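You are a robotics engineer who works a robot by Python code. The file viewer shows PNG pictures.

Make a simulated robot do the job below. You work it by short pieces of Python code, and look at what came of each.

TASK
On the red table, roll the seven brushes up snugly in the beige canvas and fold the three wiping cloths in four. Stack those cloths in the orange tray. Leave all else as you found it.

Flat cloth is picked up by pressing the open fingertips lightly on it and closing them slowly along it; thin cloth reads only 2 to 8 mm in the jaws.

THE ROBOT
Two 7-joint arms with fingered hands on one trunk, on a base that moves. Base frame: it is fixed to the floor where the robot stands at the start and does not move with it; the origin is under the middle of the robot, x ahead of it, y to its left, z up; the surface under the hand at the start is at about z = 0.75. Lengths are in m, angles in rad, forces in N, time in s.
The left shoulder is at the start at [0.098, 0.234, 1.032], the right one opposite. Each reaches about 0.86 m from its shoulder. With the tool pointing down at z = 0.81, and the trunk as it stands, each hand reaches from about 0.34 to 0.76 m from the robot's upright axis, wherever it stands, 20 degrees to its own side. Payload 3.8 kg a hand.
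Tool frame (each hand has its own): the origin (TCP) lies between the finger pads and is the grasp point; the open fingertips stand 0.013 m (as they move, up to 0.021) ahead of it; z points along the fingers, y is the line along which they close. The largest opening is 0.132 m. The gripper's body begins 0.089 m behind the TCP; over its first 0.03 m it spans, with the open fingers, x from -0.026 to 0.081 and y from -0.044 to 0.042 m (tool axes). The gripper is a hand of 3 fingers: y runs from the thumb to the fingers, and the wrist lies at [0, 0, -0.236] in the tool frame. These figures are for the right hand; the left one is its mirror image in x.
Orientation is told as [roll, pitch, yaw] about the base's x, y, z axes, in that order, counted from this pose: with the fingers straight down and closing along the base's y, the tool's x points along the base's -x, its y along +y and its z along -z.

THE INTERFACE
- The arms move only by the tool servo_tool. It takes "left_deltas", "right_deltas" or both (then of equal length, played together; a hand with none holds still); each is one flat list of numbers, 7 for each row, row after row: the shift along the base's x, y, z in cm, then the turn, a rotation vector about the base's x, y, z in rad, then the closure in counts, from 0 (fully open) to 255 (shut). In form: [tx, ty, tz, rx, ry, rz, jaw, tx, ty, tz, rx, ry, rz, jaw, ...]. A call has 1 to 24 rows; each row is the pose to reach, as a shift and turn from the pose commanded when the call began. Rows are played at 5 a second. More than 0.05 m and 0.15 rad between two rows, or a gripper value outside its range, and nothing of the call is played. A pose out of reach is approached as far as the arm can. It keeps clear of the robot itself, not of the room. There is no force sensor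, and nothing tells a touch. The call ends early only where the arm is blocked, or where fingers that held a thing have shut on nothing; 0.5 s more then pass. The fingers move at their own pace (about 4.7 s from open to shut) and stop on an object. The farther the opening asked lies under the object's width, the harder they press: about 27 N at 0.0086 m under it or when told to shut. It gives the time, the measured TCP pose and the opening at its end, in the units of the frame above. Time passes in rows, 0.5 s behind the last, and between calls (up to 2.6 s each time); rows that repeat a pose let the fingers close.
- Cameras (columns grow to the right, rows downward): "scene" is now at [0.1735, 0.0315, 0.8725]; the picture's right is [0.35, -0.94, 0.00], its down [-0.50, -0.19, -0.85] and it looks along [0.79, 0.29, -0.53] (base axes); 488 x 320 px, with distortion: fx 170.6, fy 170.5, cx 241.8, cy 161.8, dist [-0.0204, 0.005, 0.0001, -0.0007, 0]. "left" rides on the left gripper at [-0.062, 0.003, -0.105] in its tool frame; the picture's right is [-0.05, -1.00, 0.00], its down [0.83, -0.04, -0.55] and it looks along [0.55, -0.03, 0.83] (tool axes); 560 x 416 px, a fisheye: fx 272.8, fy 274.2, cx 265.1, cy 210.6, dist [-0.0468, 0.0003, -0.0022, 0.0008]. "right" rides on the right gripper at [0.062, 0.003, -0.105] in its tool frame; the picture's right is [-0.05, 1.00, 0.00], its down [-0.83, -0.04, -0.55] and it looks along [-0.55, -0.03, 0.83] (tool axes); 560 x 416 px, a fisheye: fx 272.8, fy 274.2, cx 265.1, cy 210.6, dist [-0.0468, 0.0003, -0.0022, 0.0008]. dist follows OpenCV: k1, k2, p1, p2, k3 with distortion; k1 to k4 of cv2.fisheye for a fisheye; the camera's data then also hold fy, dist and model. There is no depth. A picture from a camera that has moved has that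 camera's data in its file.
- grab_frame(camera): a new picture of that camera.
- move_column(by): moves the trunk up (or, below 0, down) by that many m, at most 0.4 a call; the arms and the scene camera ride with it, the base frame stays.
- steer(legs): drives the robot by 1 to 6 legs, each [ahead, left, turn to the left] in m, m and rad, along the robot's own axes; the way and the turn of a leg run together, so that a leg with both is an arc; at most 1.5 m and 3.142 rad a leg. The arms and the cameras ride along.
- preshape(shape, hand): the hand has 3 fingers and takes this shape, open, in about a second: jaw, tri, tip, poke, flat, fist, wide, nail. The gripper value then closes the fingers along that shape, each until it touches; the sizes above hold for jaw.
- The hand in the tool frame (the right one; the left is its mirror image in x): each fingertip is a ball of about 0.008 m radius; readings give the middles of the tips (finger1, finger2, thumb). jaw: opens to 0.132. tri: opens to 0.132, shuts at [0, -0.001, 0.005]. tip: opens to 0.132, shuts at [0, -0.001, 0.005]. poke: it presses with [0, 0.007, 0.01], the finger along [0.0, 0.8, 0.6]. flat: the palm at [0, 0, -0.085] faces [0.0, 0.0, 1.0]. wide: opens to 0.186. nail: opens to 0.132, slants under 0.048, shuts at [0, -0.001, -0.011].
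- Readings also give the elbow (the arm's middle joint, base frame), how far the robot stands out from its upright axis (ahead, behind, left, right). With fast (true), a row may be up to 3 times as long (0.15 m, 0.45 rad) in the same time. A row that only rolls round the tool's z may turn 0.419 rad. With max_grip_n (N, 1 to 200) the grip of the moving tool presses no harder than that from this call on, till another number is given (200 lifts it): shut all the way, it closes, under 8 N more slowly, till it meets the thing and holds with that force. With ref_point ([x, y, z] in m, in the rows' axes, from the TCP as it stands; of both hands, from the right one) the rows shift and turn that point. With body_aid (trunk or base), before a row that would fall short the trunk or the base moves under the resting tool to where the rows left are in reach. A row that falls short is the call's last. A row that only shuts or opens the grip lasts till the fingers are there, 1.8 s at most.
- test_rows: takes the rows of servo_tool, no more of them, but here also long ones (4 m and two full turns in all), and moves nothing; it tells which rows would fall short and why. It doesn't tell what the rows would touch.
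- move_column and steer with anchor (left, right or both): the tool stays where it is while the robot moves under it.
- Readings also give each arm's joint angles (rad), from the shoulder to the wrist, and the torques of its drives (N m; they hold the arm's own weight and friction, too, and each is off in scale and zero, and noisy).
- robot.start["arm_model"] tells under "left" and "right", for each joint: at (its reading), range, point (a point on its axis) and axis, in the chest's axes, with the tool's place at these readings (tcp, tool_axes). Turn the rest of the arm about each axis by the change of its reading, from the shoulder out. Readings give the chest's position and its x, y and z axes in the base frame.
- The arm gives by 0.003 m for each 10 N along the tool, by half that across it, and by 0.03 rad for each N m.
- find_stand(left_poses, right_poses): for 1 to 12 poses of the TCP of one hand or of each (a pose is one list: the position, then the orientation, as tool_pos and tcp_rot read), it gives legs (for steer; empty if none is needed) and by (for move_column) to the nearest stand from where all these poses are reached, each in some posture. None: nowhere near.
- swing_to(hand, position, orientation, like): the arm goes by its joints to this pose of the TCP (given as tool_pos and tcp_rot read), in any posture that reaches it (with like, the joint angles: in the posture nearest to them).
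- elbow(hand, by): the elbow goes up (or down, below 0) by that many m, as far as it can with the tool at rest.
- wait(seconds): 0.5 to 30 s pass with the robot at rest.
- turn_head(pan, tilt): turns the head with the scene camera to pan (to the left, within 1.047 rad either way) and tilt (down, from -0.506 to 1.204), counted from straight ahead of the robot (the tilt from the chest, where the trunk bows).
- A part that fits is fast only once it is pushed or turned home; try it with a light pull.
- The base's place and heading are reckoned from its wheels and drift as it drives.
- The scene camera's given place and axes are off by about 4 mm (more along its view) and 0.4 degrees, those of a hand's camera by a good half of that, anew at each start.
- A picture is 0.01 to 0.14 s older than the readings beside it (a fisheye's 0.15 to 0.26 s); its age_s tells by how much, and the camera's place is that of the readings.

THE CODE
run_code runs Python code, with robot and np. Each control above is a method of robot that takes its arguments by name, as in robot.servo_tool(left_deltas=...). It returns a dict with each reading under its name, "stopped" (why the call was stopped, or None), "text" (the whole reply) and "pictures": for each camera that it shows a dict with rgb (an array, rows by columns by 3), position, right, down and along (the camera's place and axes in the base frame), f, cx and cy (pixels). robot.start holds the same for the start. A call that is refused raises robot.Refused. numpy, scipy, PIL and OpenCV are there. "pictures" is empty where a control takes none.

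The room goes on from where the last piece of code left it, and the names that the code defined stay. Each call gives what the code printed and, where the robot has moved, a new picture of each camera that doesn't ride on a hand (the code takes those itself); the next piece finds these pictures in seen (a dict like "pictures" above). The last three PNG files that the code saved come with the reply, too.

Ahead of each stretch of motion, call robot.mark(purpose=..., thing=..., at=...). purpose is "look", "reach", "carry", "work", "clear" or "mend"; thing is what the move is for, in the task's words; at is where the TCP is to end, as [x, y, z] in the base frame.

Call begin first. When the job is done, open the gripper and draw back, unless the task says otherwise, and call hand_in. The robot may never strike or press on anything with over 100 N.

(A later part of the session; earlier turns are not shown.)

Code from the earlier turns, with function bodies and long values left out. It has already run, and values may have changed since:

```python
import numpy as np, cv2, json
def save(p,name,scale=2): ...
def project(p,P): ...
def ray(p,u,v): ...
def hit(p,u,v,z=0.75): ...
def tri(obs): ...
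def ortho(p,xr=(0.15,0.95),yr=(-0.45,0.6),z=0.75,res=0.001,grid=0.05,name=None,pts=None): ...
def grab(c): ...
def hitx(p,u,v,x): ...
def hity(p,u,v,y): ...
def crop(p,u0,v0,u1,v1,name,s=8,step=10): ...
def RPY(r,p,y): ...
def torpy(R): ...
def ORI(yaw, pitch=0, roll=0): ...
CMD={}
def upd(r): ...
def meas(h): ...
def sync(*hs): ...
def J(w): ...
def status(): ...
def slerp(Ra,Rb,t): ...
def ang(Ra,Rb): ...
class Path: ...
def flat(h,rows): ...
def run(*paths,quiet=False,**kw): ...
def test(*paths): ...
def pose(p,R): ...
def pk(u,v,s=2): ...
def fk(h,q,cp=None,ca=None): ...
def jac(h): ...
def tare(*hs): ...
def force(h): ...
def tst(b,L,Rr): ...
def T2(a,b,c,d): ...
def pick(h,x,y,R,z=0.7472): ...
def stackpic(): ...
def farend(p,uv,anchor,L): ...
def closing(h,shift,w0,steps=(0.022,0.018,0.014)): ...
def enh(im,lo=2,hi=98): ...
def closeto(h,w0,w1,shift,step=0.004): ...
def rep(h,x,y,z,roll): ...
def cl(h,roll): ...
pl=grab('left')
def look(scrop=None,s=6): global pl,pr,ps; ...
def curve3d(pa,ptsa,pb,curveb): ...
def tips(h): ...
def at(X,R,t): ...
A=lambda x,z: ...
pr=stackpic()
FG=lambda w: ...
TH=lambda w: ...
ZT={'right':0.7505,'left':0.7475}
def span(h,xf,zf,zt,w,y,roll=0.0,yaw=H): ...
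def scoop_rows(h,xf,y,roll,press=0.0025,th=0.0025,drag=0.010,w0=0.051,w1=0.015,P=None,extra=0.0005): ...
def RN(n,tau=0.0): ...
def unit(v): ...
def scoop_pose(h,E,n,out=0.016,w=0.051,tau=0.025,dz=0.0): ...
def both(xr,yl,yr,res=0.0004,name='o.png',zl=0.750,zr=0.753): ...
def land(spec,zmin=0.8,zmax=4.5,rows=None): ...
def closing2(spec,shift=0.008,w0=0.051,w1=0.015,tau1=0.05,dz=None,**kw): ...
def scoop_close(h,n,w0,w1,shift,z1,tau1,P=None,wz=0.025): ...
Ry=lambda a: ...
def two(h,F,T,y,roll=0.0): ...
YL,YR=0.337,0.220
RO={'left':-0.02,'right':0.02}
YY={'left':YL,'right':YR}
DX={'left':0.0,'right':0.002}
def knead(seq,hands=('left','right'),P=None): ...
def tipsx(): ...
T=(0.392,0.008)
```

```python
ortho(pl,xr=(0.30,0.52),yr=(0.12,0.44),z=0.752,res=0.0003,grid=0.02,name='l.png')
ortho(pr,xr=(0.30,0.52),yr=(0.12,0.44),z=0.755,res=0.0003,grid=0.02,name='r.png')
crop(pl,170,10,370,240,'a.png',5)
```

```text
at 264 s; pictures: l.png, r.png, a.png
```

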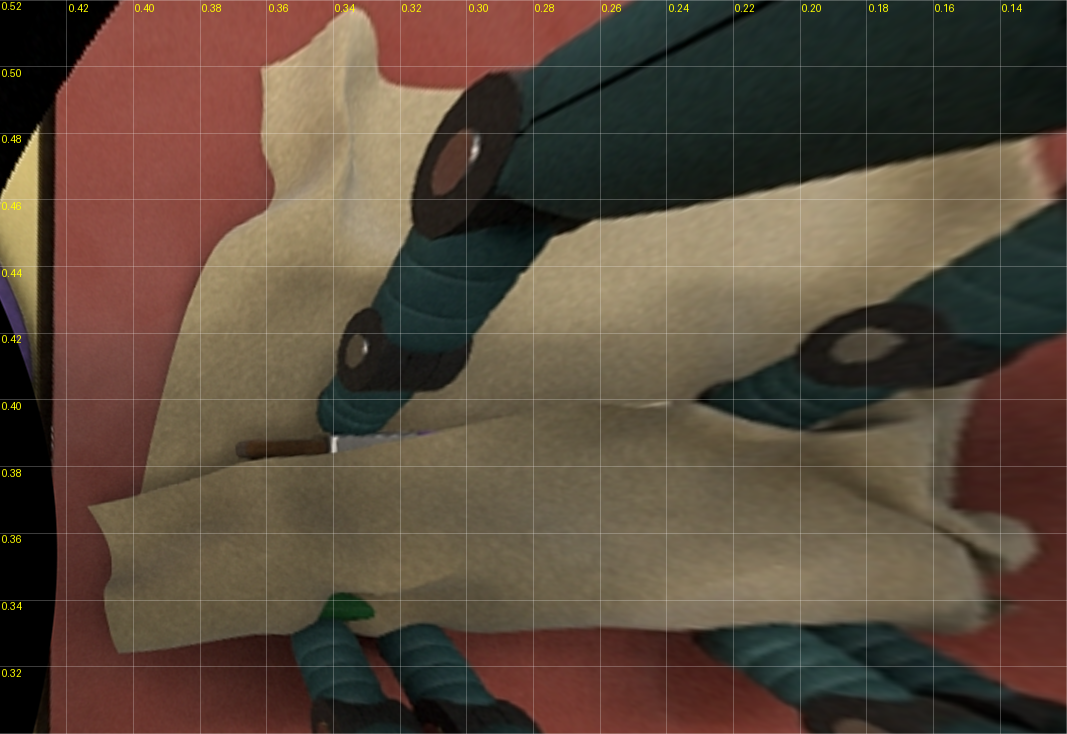

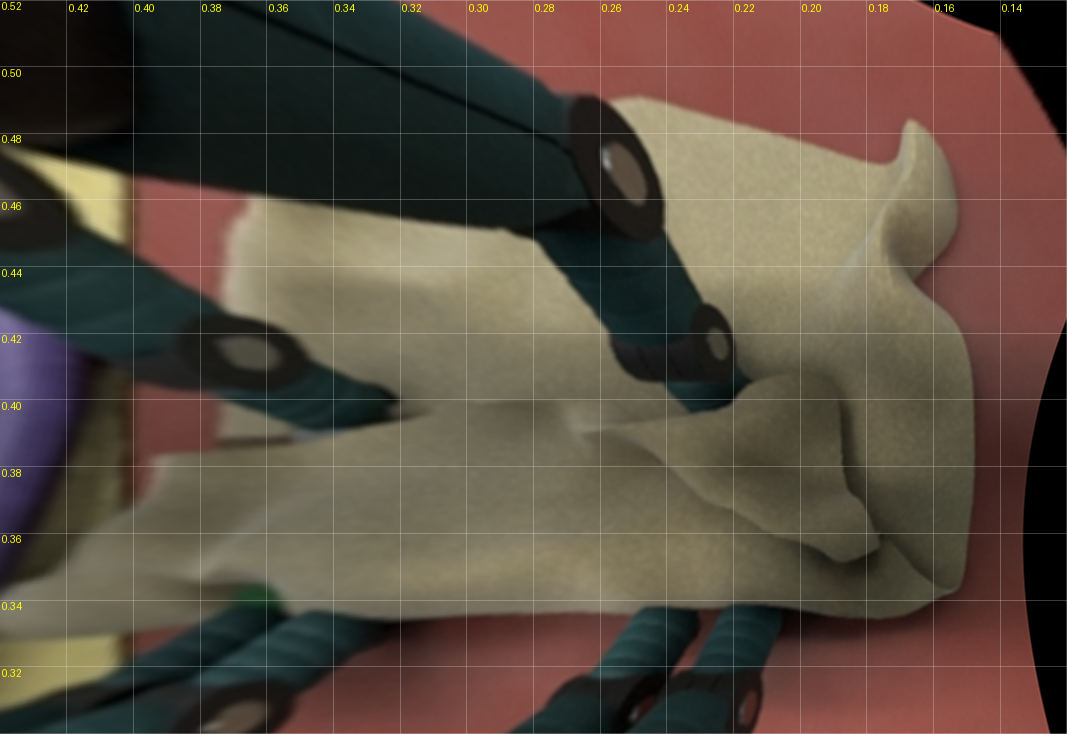

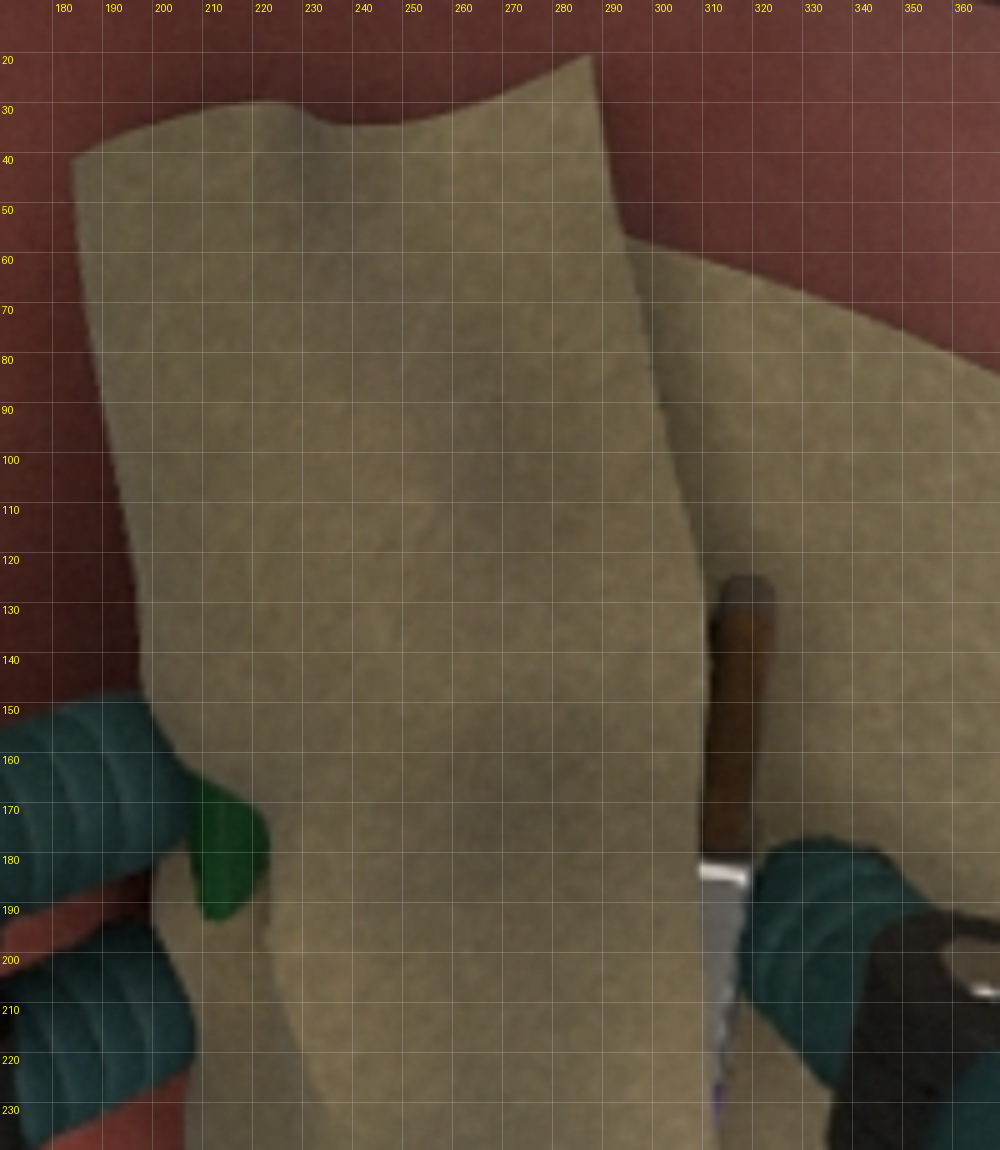

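```python
robot.mark(purpose='work',thing='edge of the beige canvas, tucked round the brushes',at=[0.358,0.337,0.772])
Rr=Path('right'); Rr.to(j=J(0.0435),n=1)
L,=knead([((0.325,0.012),(0.405,0.012),4),((0.324,0.009),(0.404,0.036),3),((0.328,0.008),(0.384,0.042),4),((0.338,0.008),(0.379,0.029),5)],hands=('left',))
run(L,Rr,max_grip_n=5)
tipsx(); look((110,160,300,235),7)
```

```text
left pos [0.356  0.3369 0.7687] err [-0.  -0.4 -1.4] z [ 0.43 -0.02 -0.9 ] y [-0.9  -0.01 -0.43] w 0.0306 q [ 2.07  1.13 -1.67  2.39 -2.15  1.32  1.85] elb [0.2681, 0.6239, 1.0799]
right pos [0.3676 0.2204 0.7671] err [1.  0.4 0.8] z [-0.13  0.02 -0.99] y [-0.99  0.    0.13] w 0.0475 q [ 2.05  0.7  -1.47  1.65 -1.41  1.41  1.38] elb [0.32, -0.069, 1.0479]
t 268.1 base [-0.0994, 0.2149, 0.002] chest [-0.0483, 0.2148, 1.0343] stopped None
left F 0.3382 0.008 T 0.3747 0.0271
right F 0.3359 0.016 T 0.4003 0.009
at 268 s; pictures: scene, r.png, l.png, a.png
```

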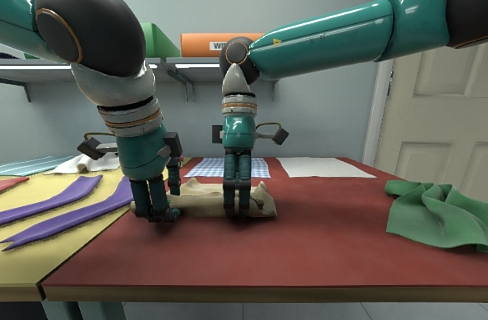

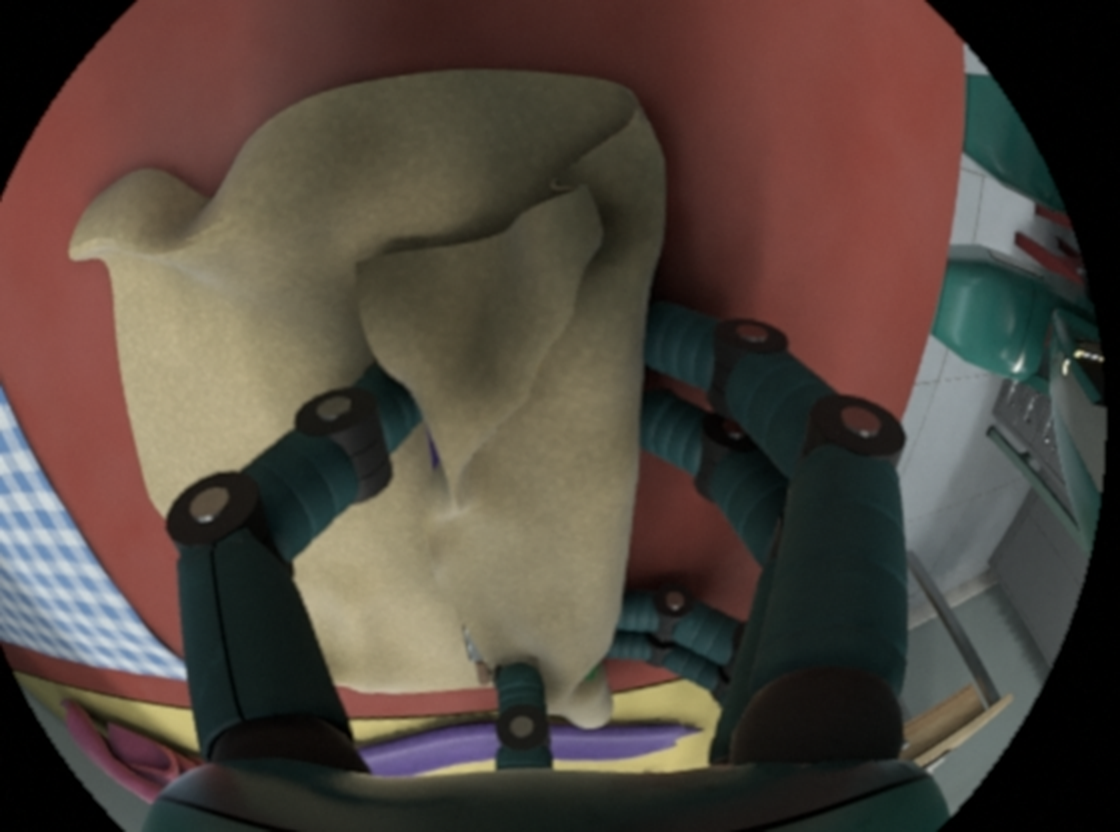

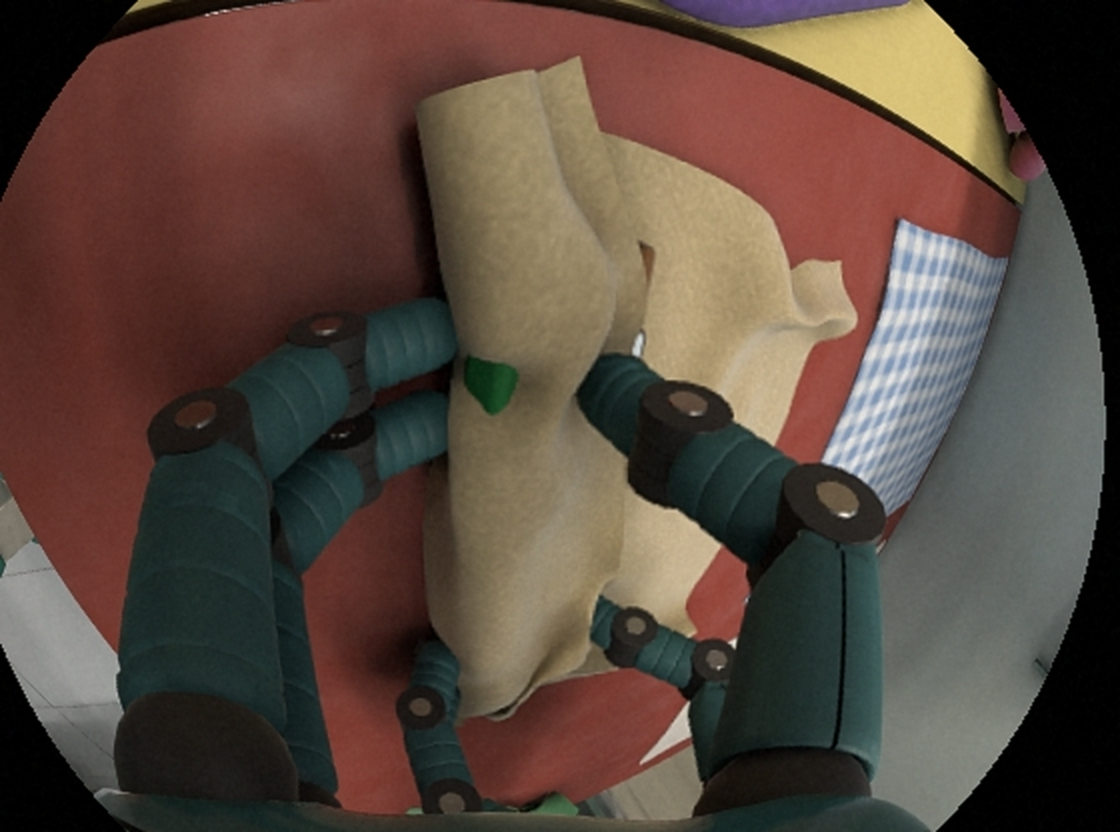

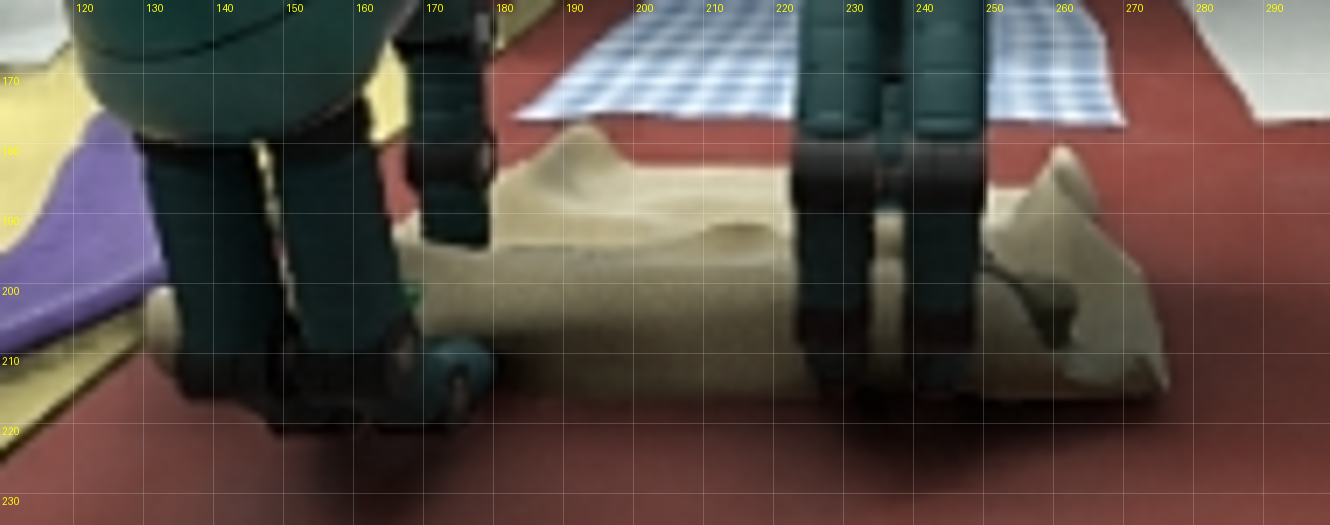

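```python
run(*knead([((0.344,0.010),(0.379,0.0255),2),((0.345,0.018),(0.389,0.024),3),((0.347,0.026),(0.396,0.018),3),((0.350,0.030),(0.396,0.011),3)],hands=('left',)),max_grip_n=5)
tipsx(); look((110,160,300,235),7)
```

```text
left pos [0.3769 0.3358 0.7781] err [ 2.4 -1.1  5.6] z [-0.4  -0.03 -0.92] y [-0.92  0.02  0.4 ] w 0.0329 q [ 2.03  0.94 -1.55  1.53 -1.11  1.54  0.96] elb [0.297, 0.574, 1.0611]
right pos [0.3674 0.2202 0.767 ] err [0.8 0.2 0.7] z [-0.13  0.02 -0.99] y [-0.99 -0.    0.13] w 0.0479 q [ 2.05  0.7  -1.47  1.65 -1.41  1.41  1.38] elb [0.3188, -0.0689, 1.0489]
t 270.9 base [-0.0993, 0.2149, 0.002] chest [-0.0491, 0.2146, 1.0359] stopped None
left F 0.3522 0.0354 T 0.3965 0.0195
right F 0.3364 0.0156 T 0.4001 0.0089
at 271 s; pictures: scene, r.png, l.png, a.png
```

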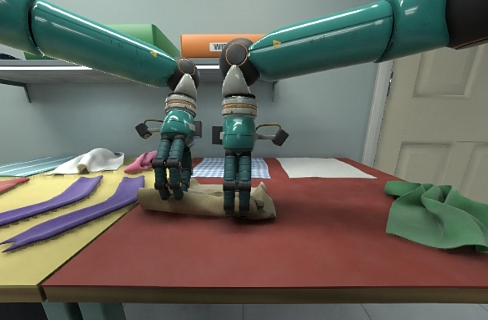

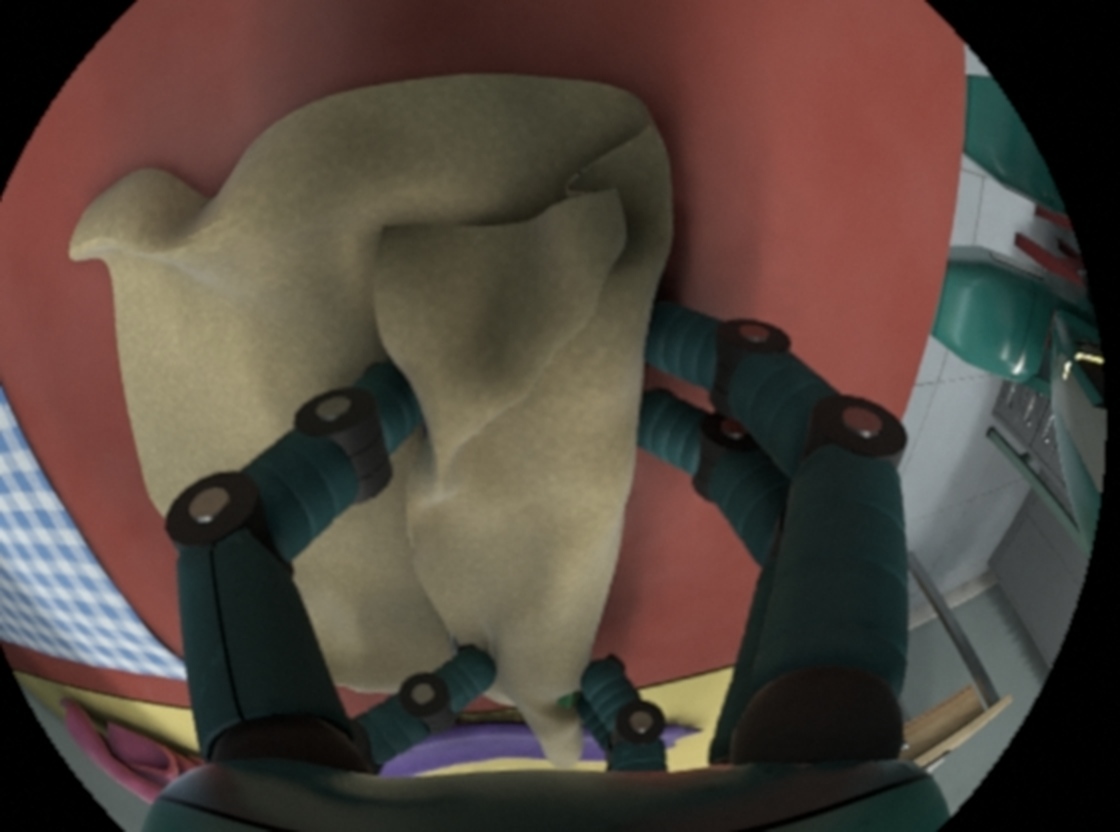

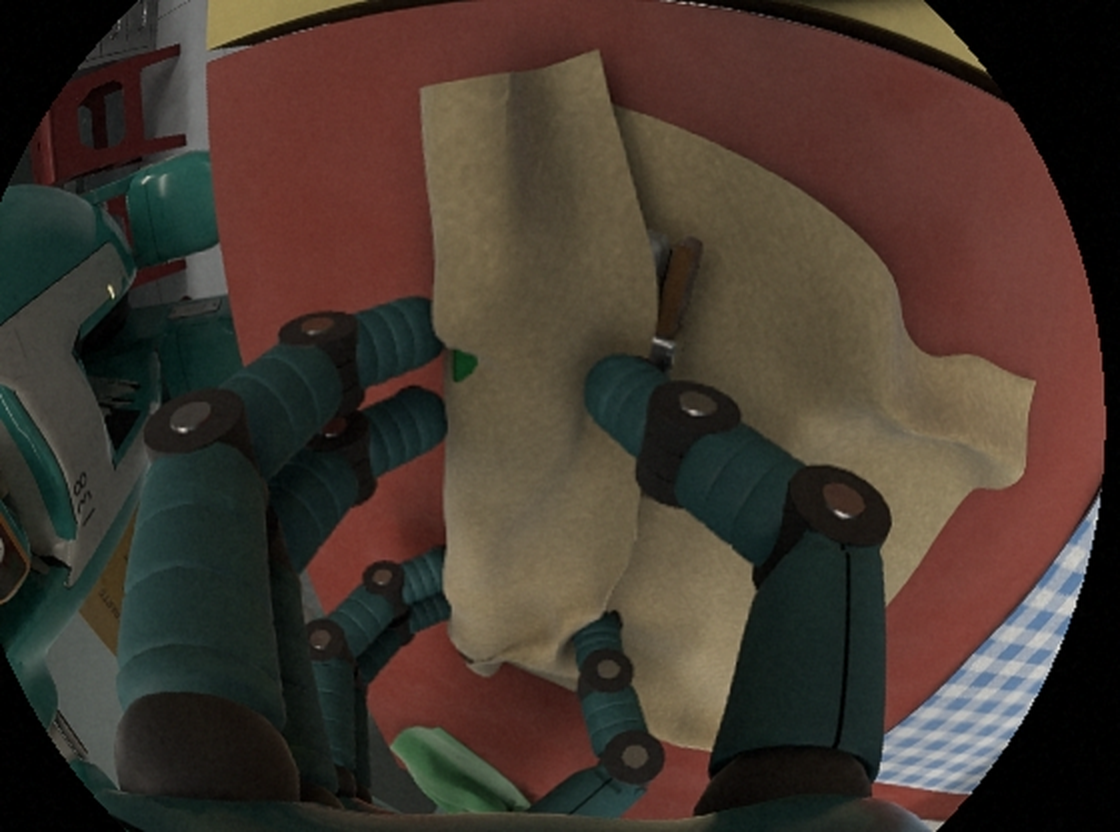

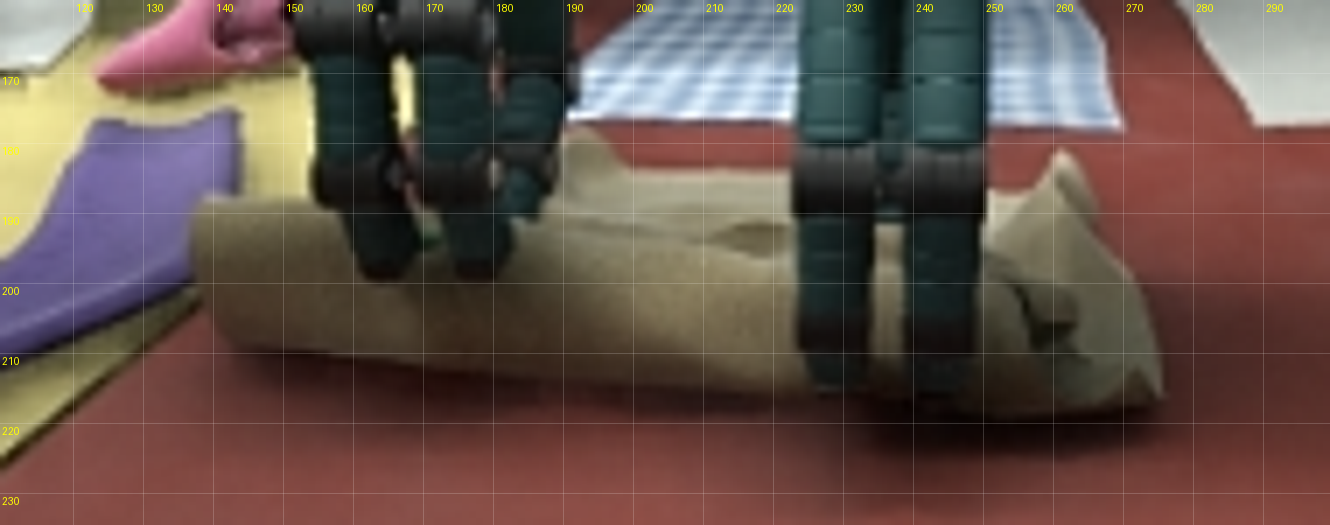

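```python
for uv in [(344,120),(350,125),(337,172),(326,118),(329,150),(299,25),(308,52),(319,250),(308,290)]:
    print(uv,[hit(pl,*uv,z).round(3) for z in (0.750,0.757,0.764)])
crop(pl,190,10,390,240,'a.png',5); crop(pr,160,170,360,390,'r.png',5)
```

```text
(344, 120) [array([0.402, 0.369, 0.75 ]), array([0.403, 0.37 , 0.757]), array([0.404, 0.372, 0.764])]
(350, 125) [array([0.405, 0.367, 0.75 ]), array([0.406, 0.369, 0.757]), array([0.407, 0.371, 0.764])]
(337, 172) [array([0.403, 0.341, 0.75 ]), array([0.404, 0.345, 0.757]), array([0.404, 0.348, 0.764])]
(326, 118) [array([0.394, 0.368, 0.75 ]), array([0.395, 0.37 , 0.757]), array([0.396, 0.372, 0.764])]
(329, 150) [array([0.397, 0.352, 0.75 ]), array([0.398, 0.355, 0.757]), array([0.399, 0.358, 0.764])]
(299, 25) [array([0.378, 0.412, 0.75 ]), array([0.38 , 0.411, 0.757]), array([0.382, 0.41 , 0.764])]
(308, 52) [array([0.383, 0.398, 0.75 ]), array([0.384, 0.399, 0.757]), array([0.386, 0.399, 0.764])]
(319, 250) [array([0.402, 0.288, 0.75 ]), array([0.402, 0.294, 0.757]), array([0.403, 0.301, 0.764])]
(308, 290) [array([0.401, 0.248, 0.75 ]), array([0.401, 0.257, 0.757]), array([0.402, 0.265, 0.764])]
at 271 s; pictures: a.png, r.png
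```

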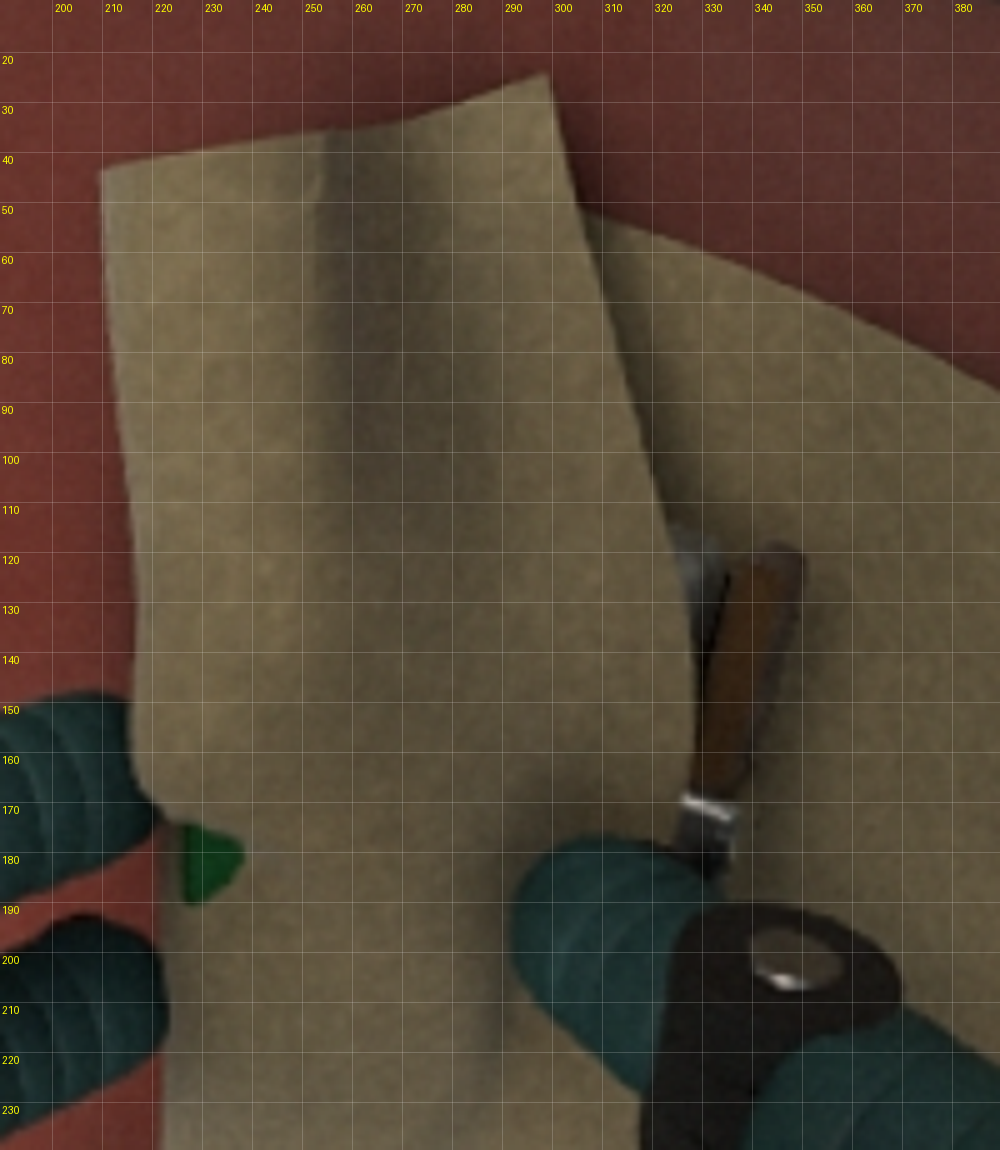

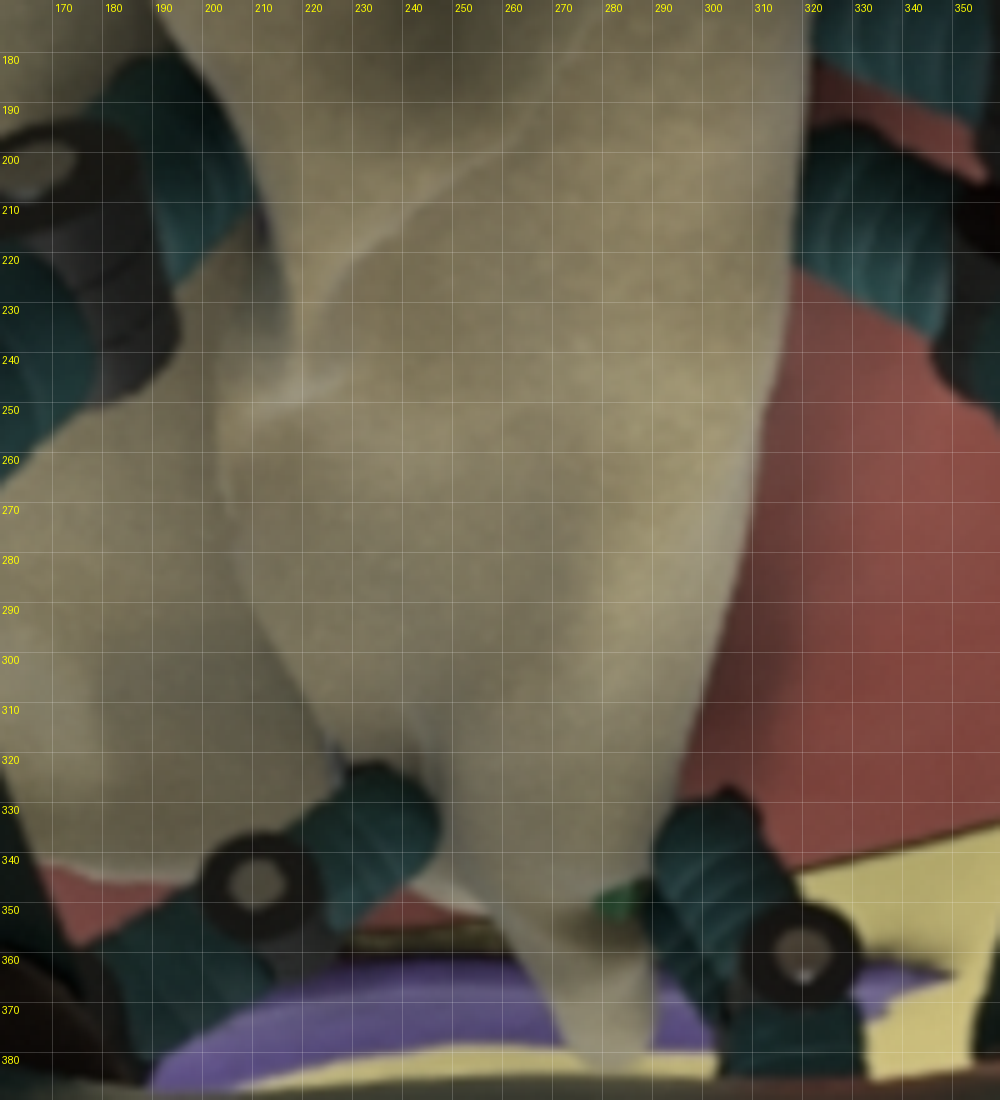

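```python
robot.mark(purpose='work',thing='roll of brushes in the beige canvas',at=[0.372,0.337,0.775])
Rr,=knead([((0.338,0.024),(0.394,0.008),3),((0.345,0.036),(0.394,0.008),4)],hands=('right',))
L,=knead([((0.350,0.034),(0.398,0.022),3),((0.350,0.035),(0.404,0.027),2),((0.350,0.035),(0.420,0.022),4),((0.350,0.035),(0.419,0.009),2),((0.349,0.035),(0.398,0.0085),6)],hands=('left',))
run(L,Rr,max_grip_n=5)
tipsx(); look((110,160,300,235),7)
```

```text
left pos [0.3758 0.3368 0.7718] err [ 0.4 -0.  -1.8] z [-0.5  -0.02 -0.87] y [-0.87  0.01  0.5 ] w 0.0389 q [ 2.    0.88 -1.57  1.4  -1.04  1.61  0.9 ] elb [0.3029, 0.5591, 1.0499]
right pos [0.3749 0.22   0.7753] err [ 1.4 -0.2 -1.5] z [-0.51  0.02 -0.86] y [-0.86 -0.01  0.51] w 0.0313 q [ 1.99  0.54 -1.41  1.14 -1.1   1.7   1.04] elb [0.3219, -0.024, 1.0182]
t 275.4 base [-0.0994, 0.2149, 0.002] chest [-0.0484, 0.2151, 1.0366] stopped None
left F 0.3502 0.0327 T 0.3978 0.0086
right F 0.3529 0.0328 T 0.3936 0.0093
at 276 s; pictures: scene, r.png, l.png, a.png
```

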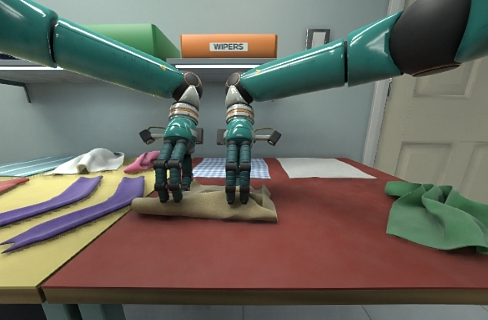

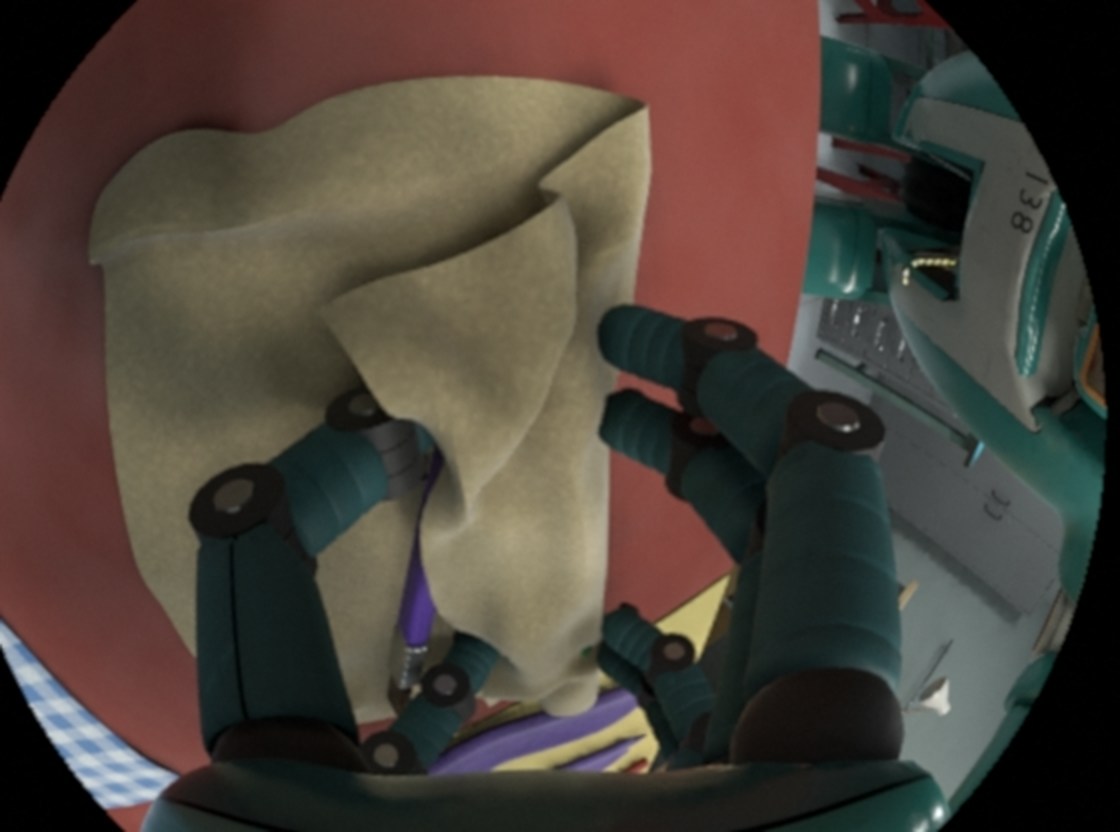

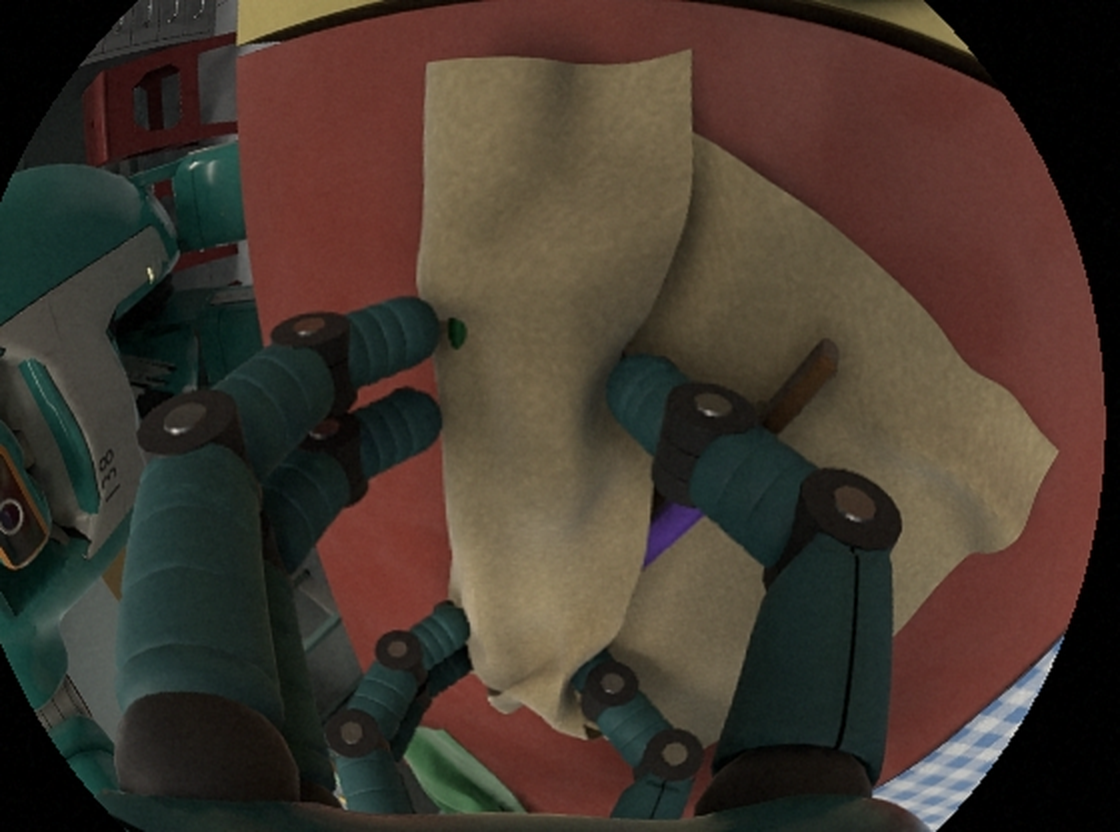

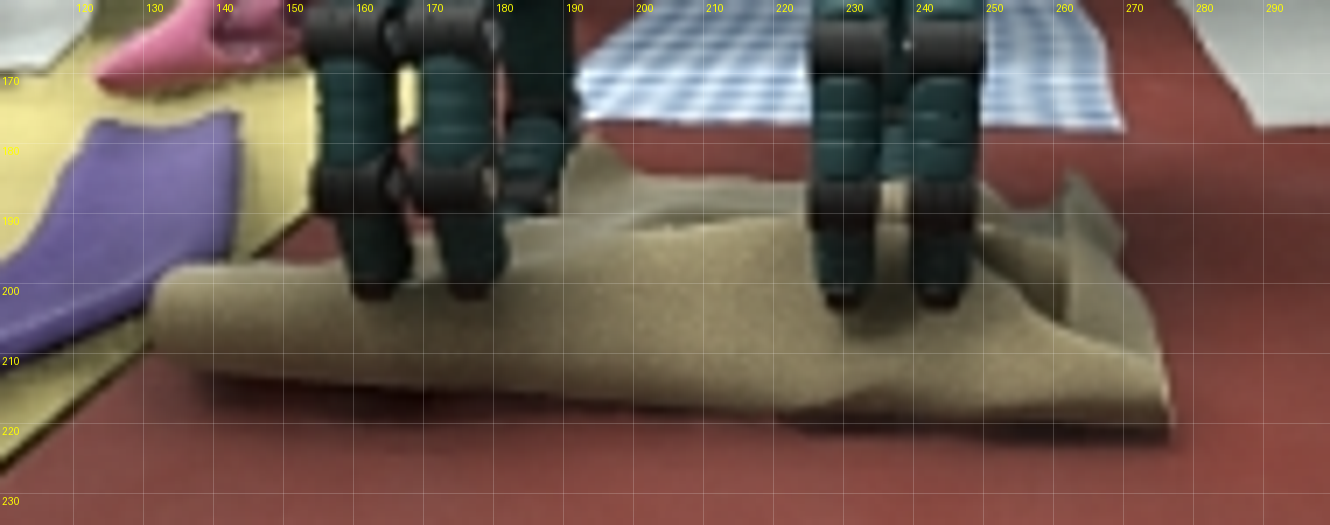

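```python
ortho(pl,xr=(0.30,0.52),yr=(0.12,0.44),z=0.756,res=0.0003,grid=0.02,name='l.png')
ortho(pr,xr=(0.30,0.52),yr=(0.12,0.44),z=0.759,res=0.0003,grid=0.02,name='r.png')
print(tri([(pl,414,172),(pr,199,352)]))
crop(pr,170,210,310,370,'a.png',6)
```

```text
(array([0.43337731, 0.36019322, 0.75158979]), [0.0012733085143744782, 0.0012733085143744663])
at 276 s; pictures: l.png, r.png, a.png
```

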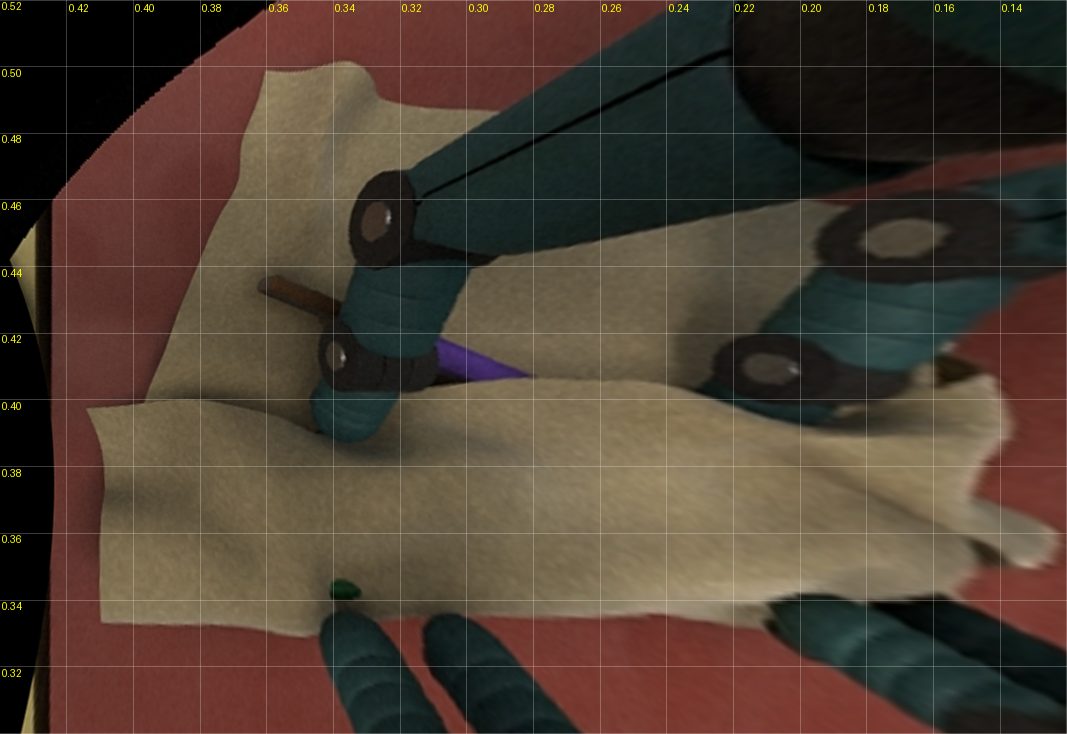

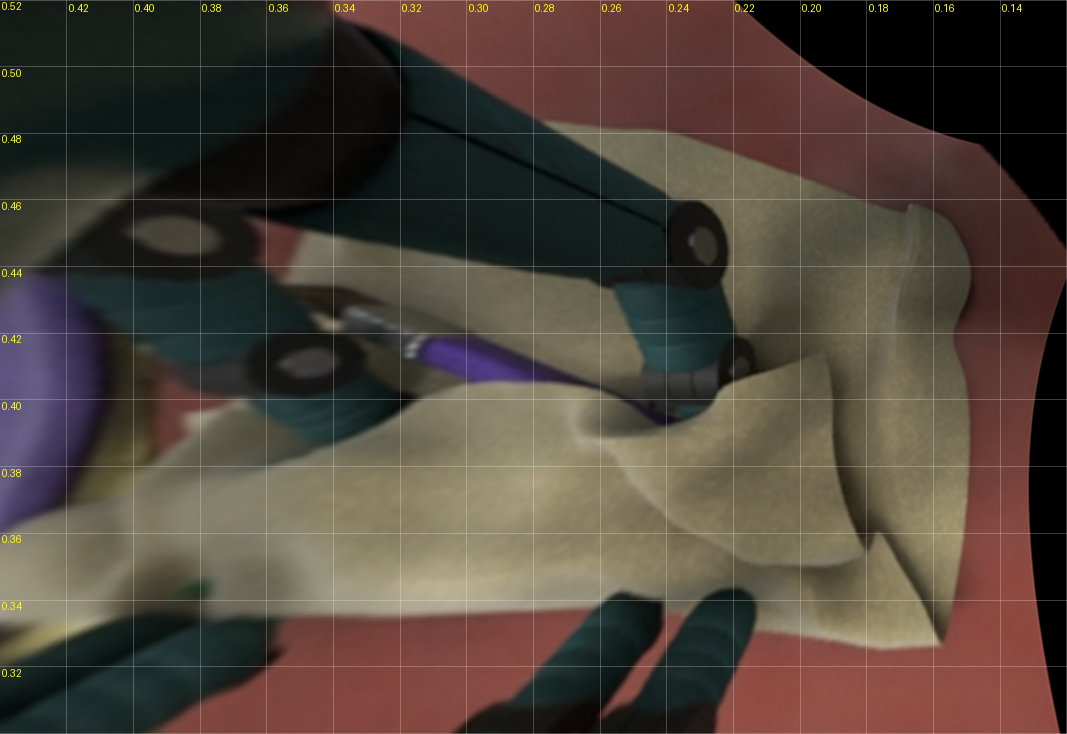

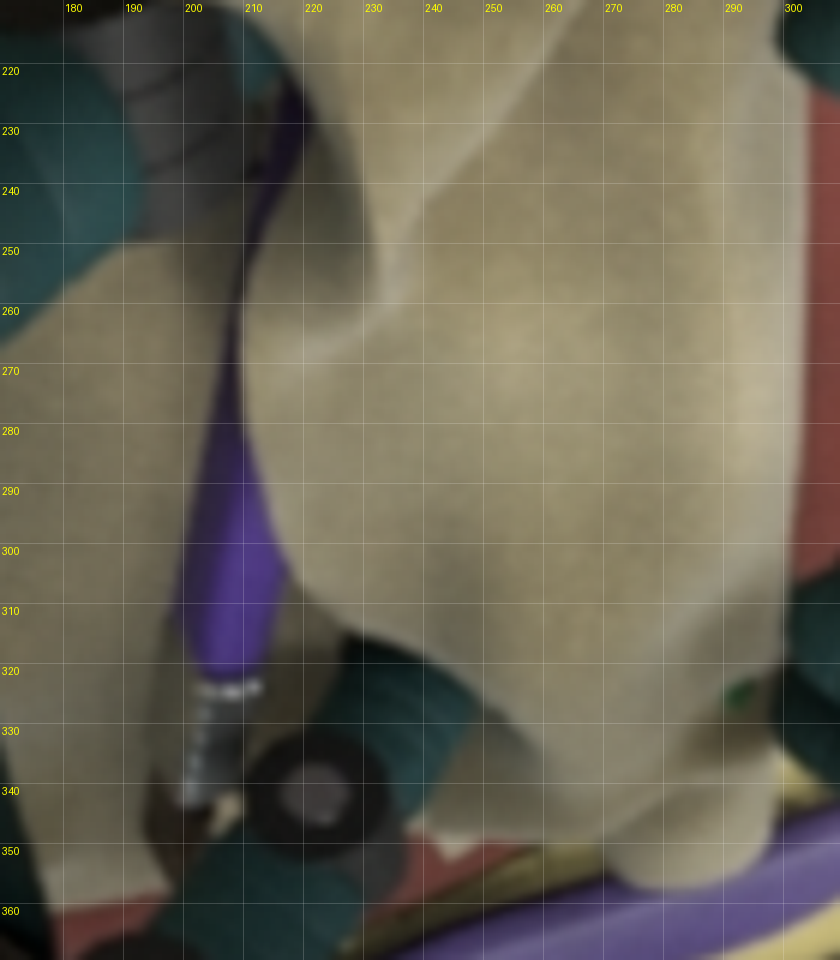

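```python
robot.mark(purpose='mend',thing='purple brush, back under the flap',at=[0.365,0.33,0.765])
YY['left']=0.332
Rr,=knead([((0.340,0.037),(0.397,0.009),3),((0.322,0.028),(0.397,0.009),3),((0.318,0.011),(0.397,0.009),3)],hands=('right',))
L,=knead([((0.346,0.037),(0.403,0.027),3),((0.335,0.036),(0.423,0.032),6),((0.326,0.022),(0.442,0.024),6),((0.324,0.012),(0.440,0.0105),2),((0.326,0.012),(0.415,0.0105),6)],hands=('left',))
run(L,Rr,max_grip_n=5)
tipsx(); look((110,160,300,235),7)
```

```text
left pos [0.3703 0.3318 0.7618] err [ 0.1 -0.3 -1.7] z [-0.04 -0.02 -1.  ] y [-1.    0.    0.04] w 0.0752 q [ 2.09  1.06 -1.62  1.94 -1.47  1.26  1.31] elb [0.2789, 0.6049, 1.084]
right pos [0.3611 0.2198 0.7647] err [ 1.9 -0.1 -0.6] z [-0.03  0.02 -1.  ] y [-1.   -0.    0.03] w 0.061 q [ 2.06  0.72 -1.49  1.77 -1.51  1.37  1.49] elb [0.3181, -0.075, 1.0539]
t 280.6 base [-0.0994, 0.2149, 0.002] chest [-0.0482, 0.2149, 1.0355] stopped None
left F 0.3266 0.0103 T 0.4185 0.0085
right F 0.3226 0.011 T 0.4003 0.0075
at 281 s; pictures: scene, r.png, l.png, a.png
```

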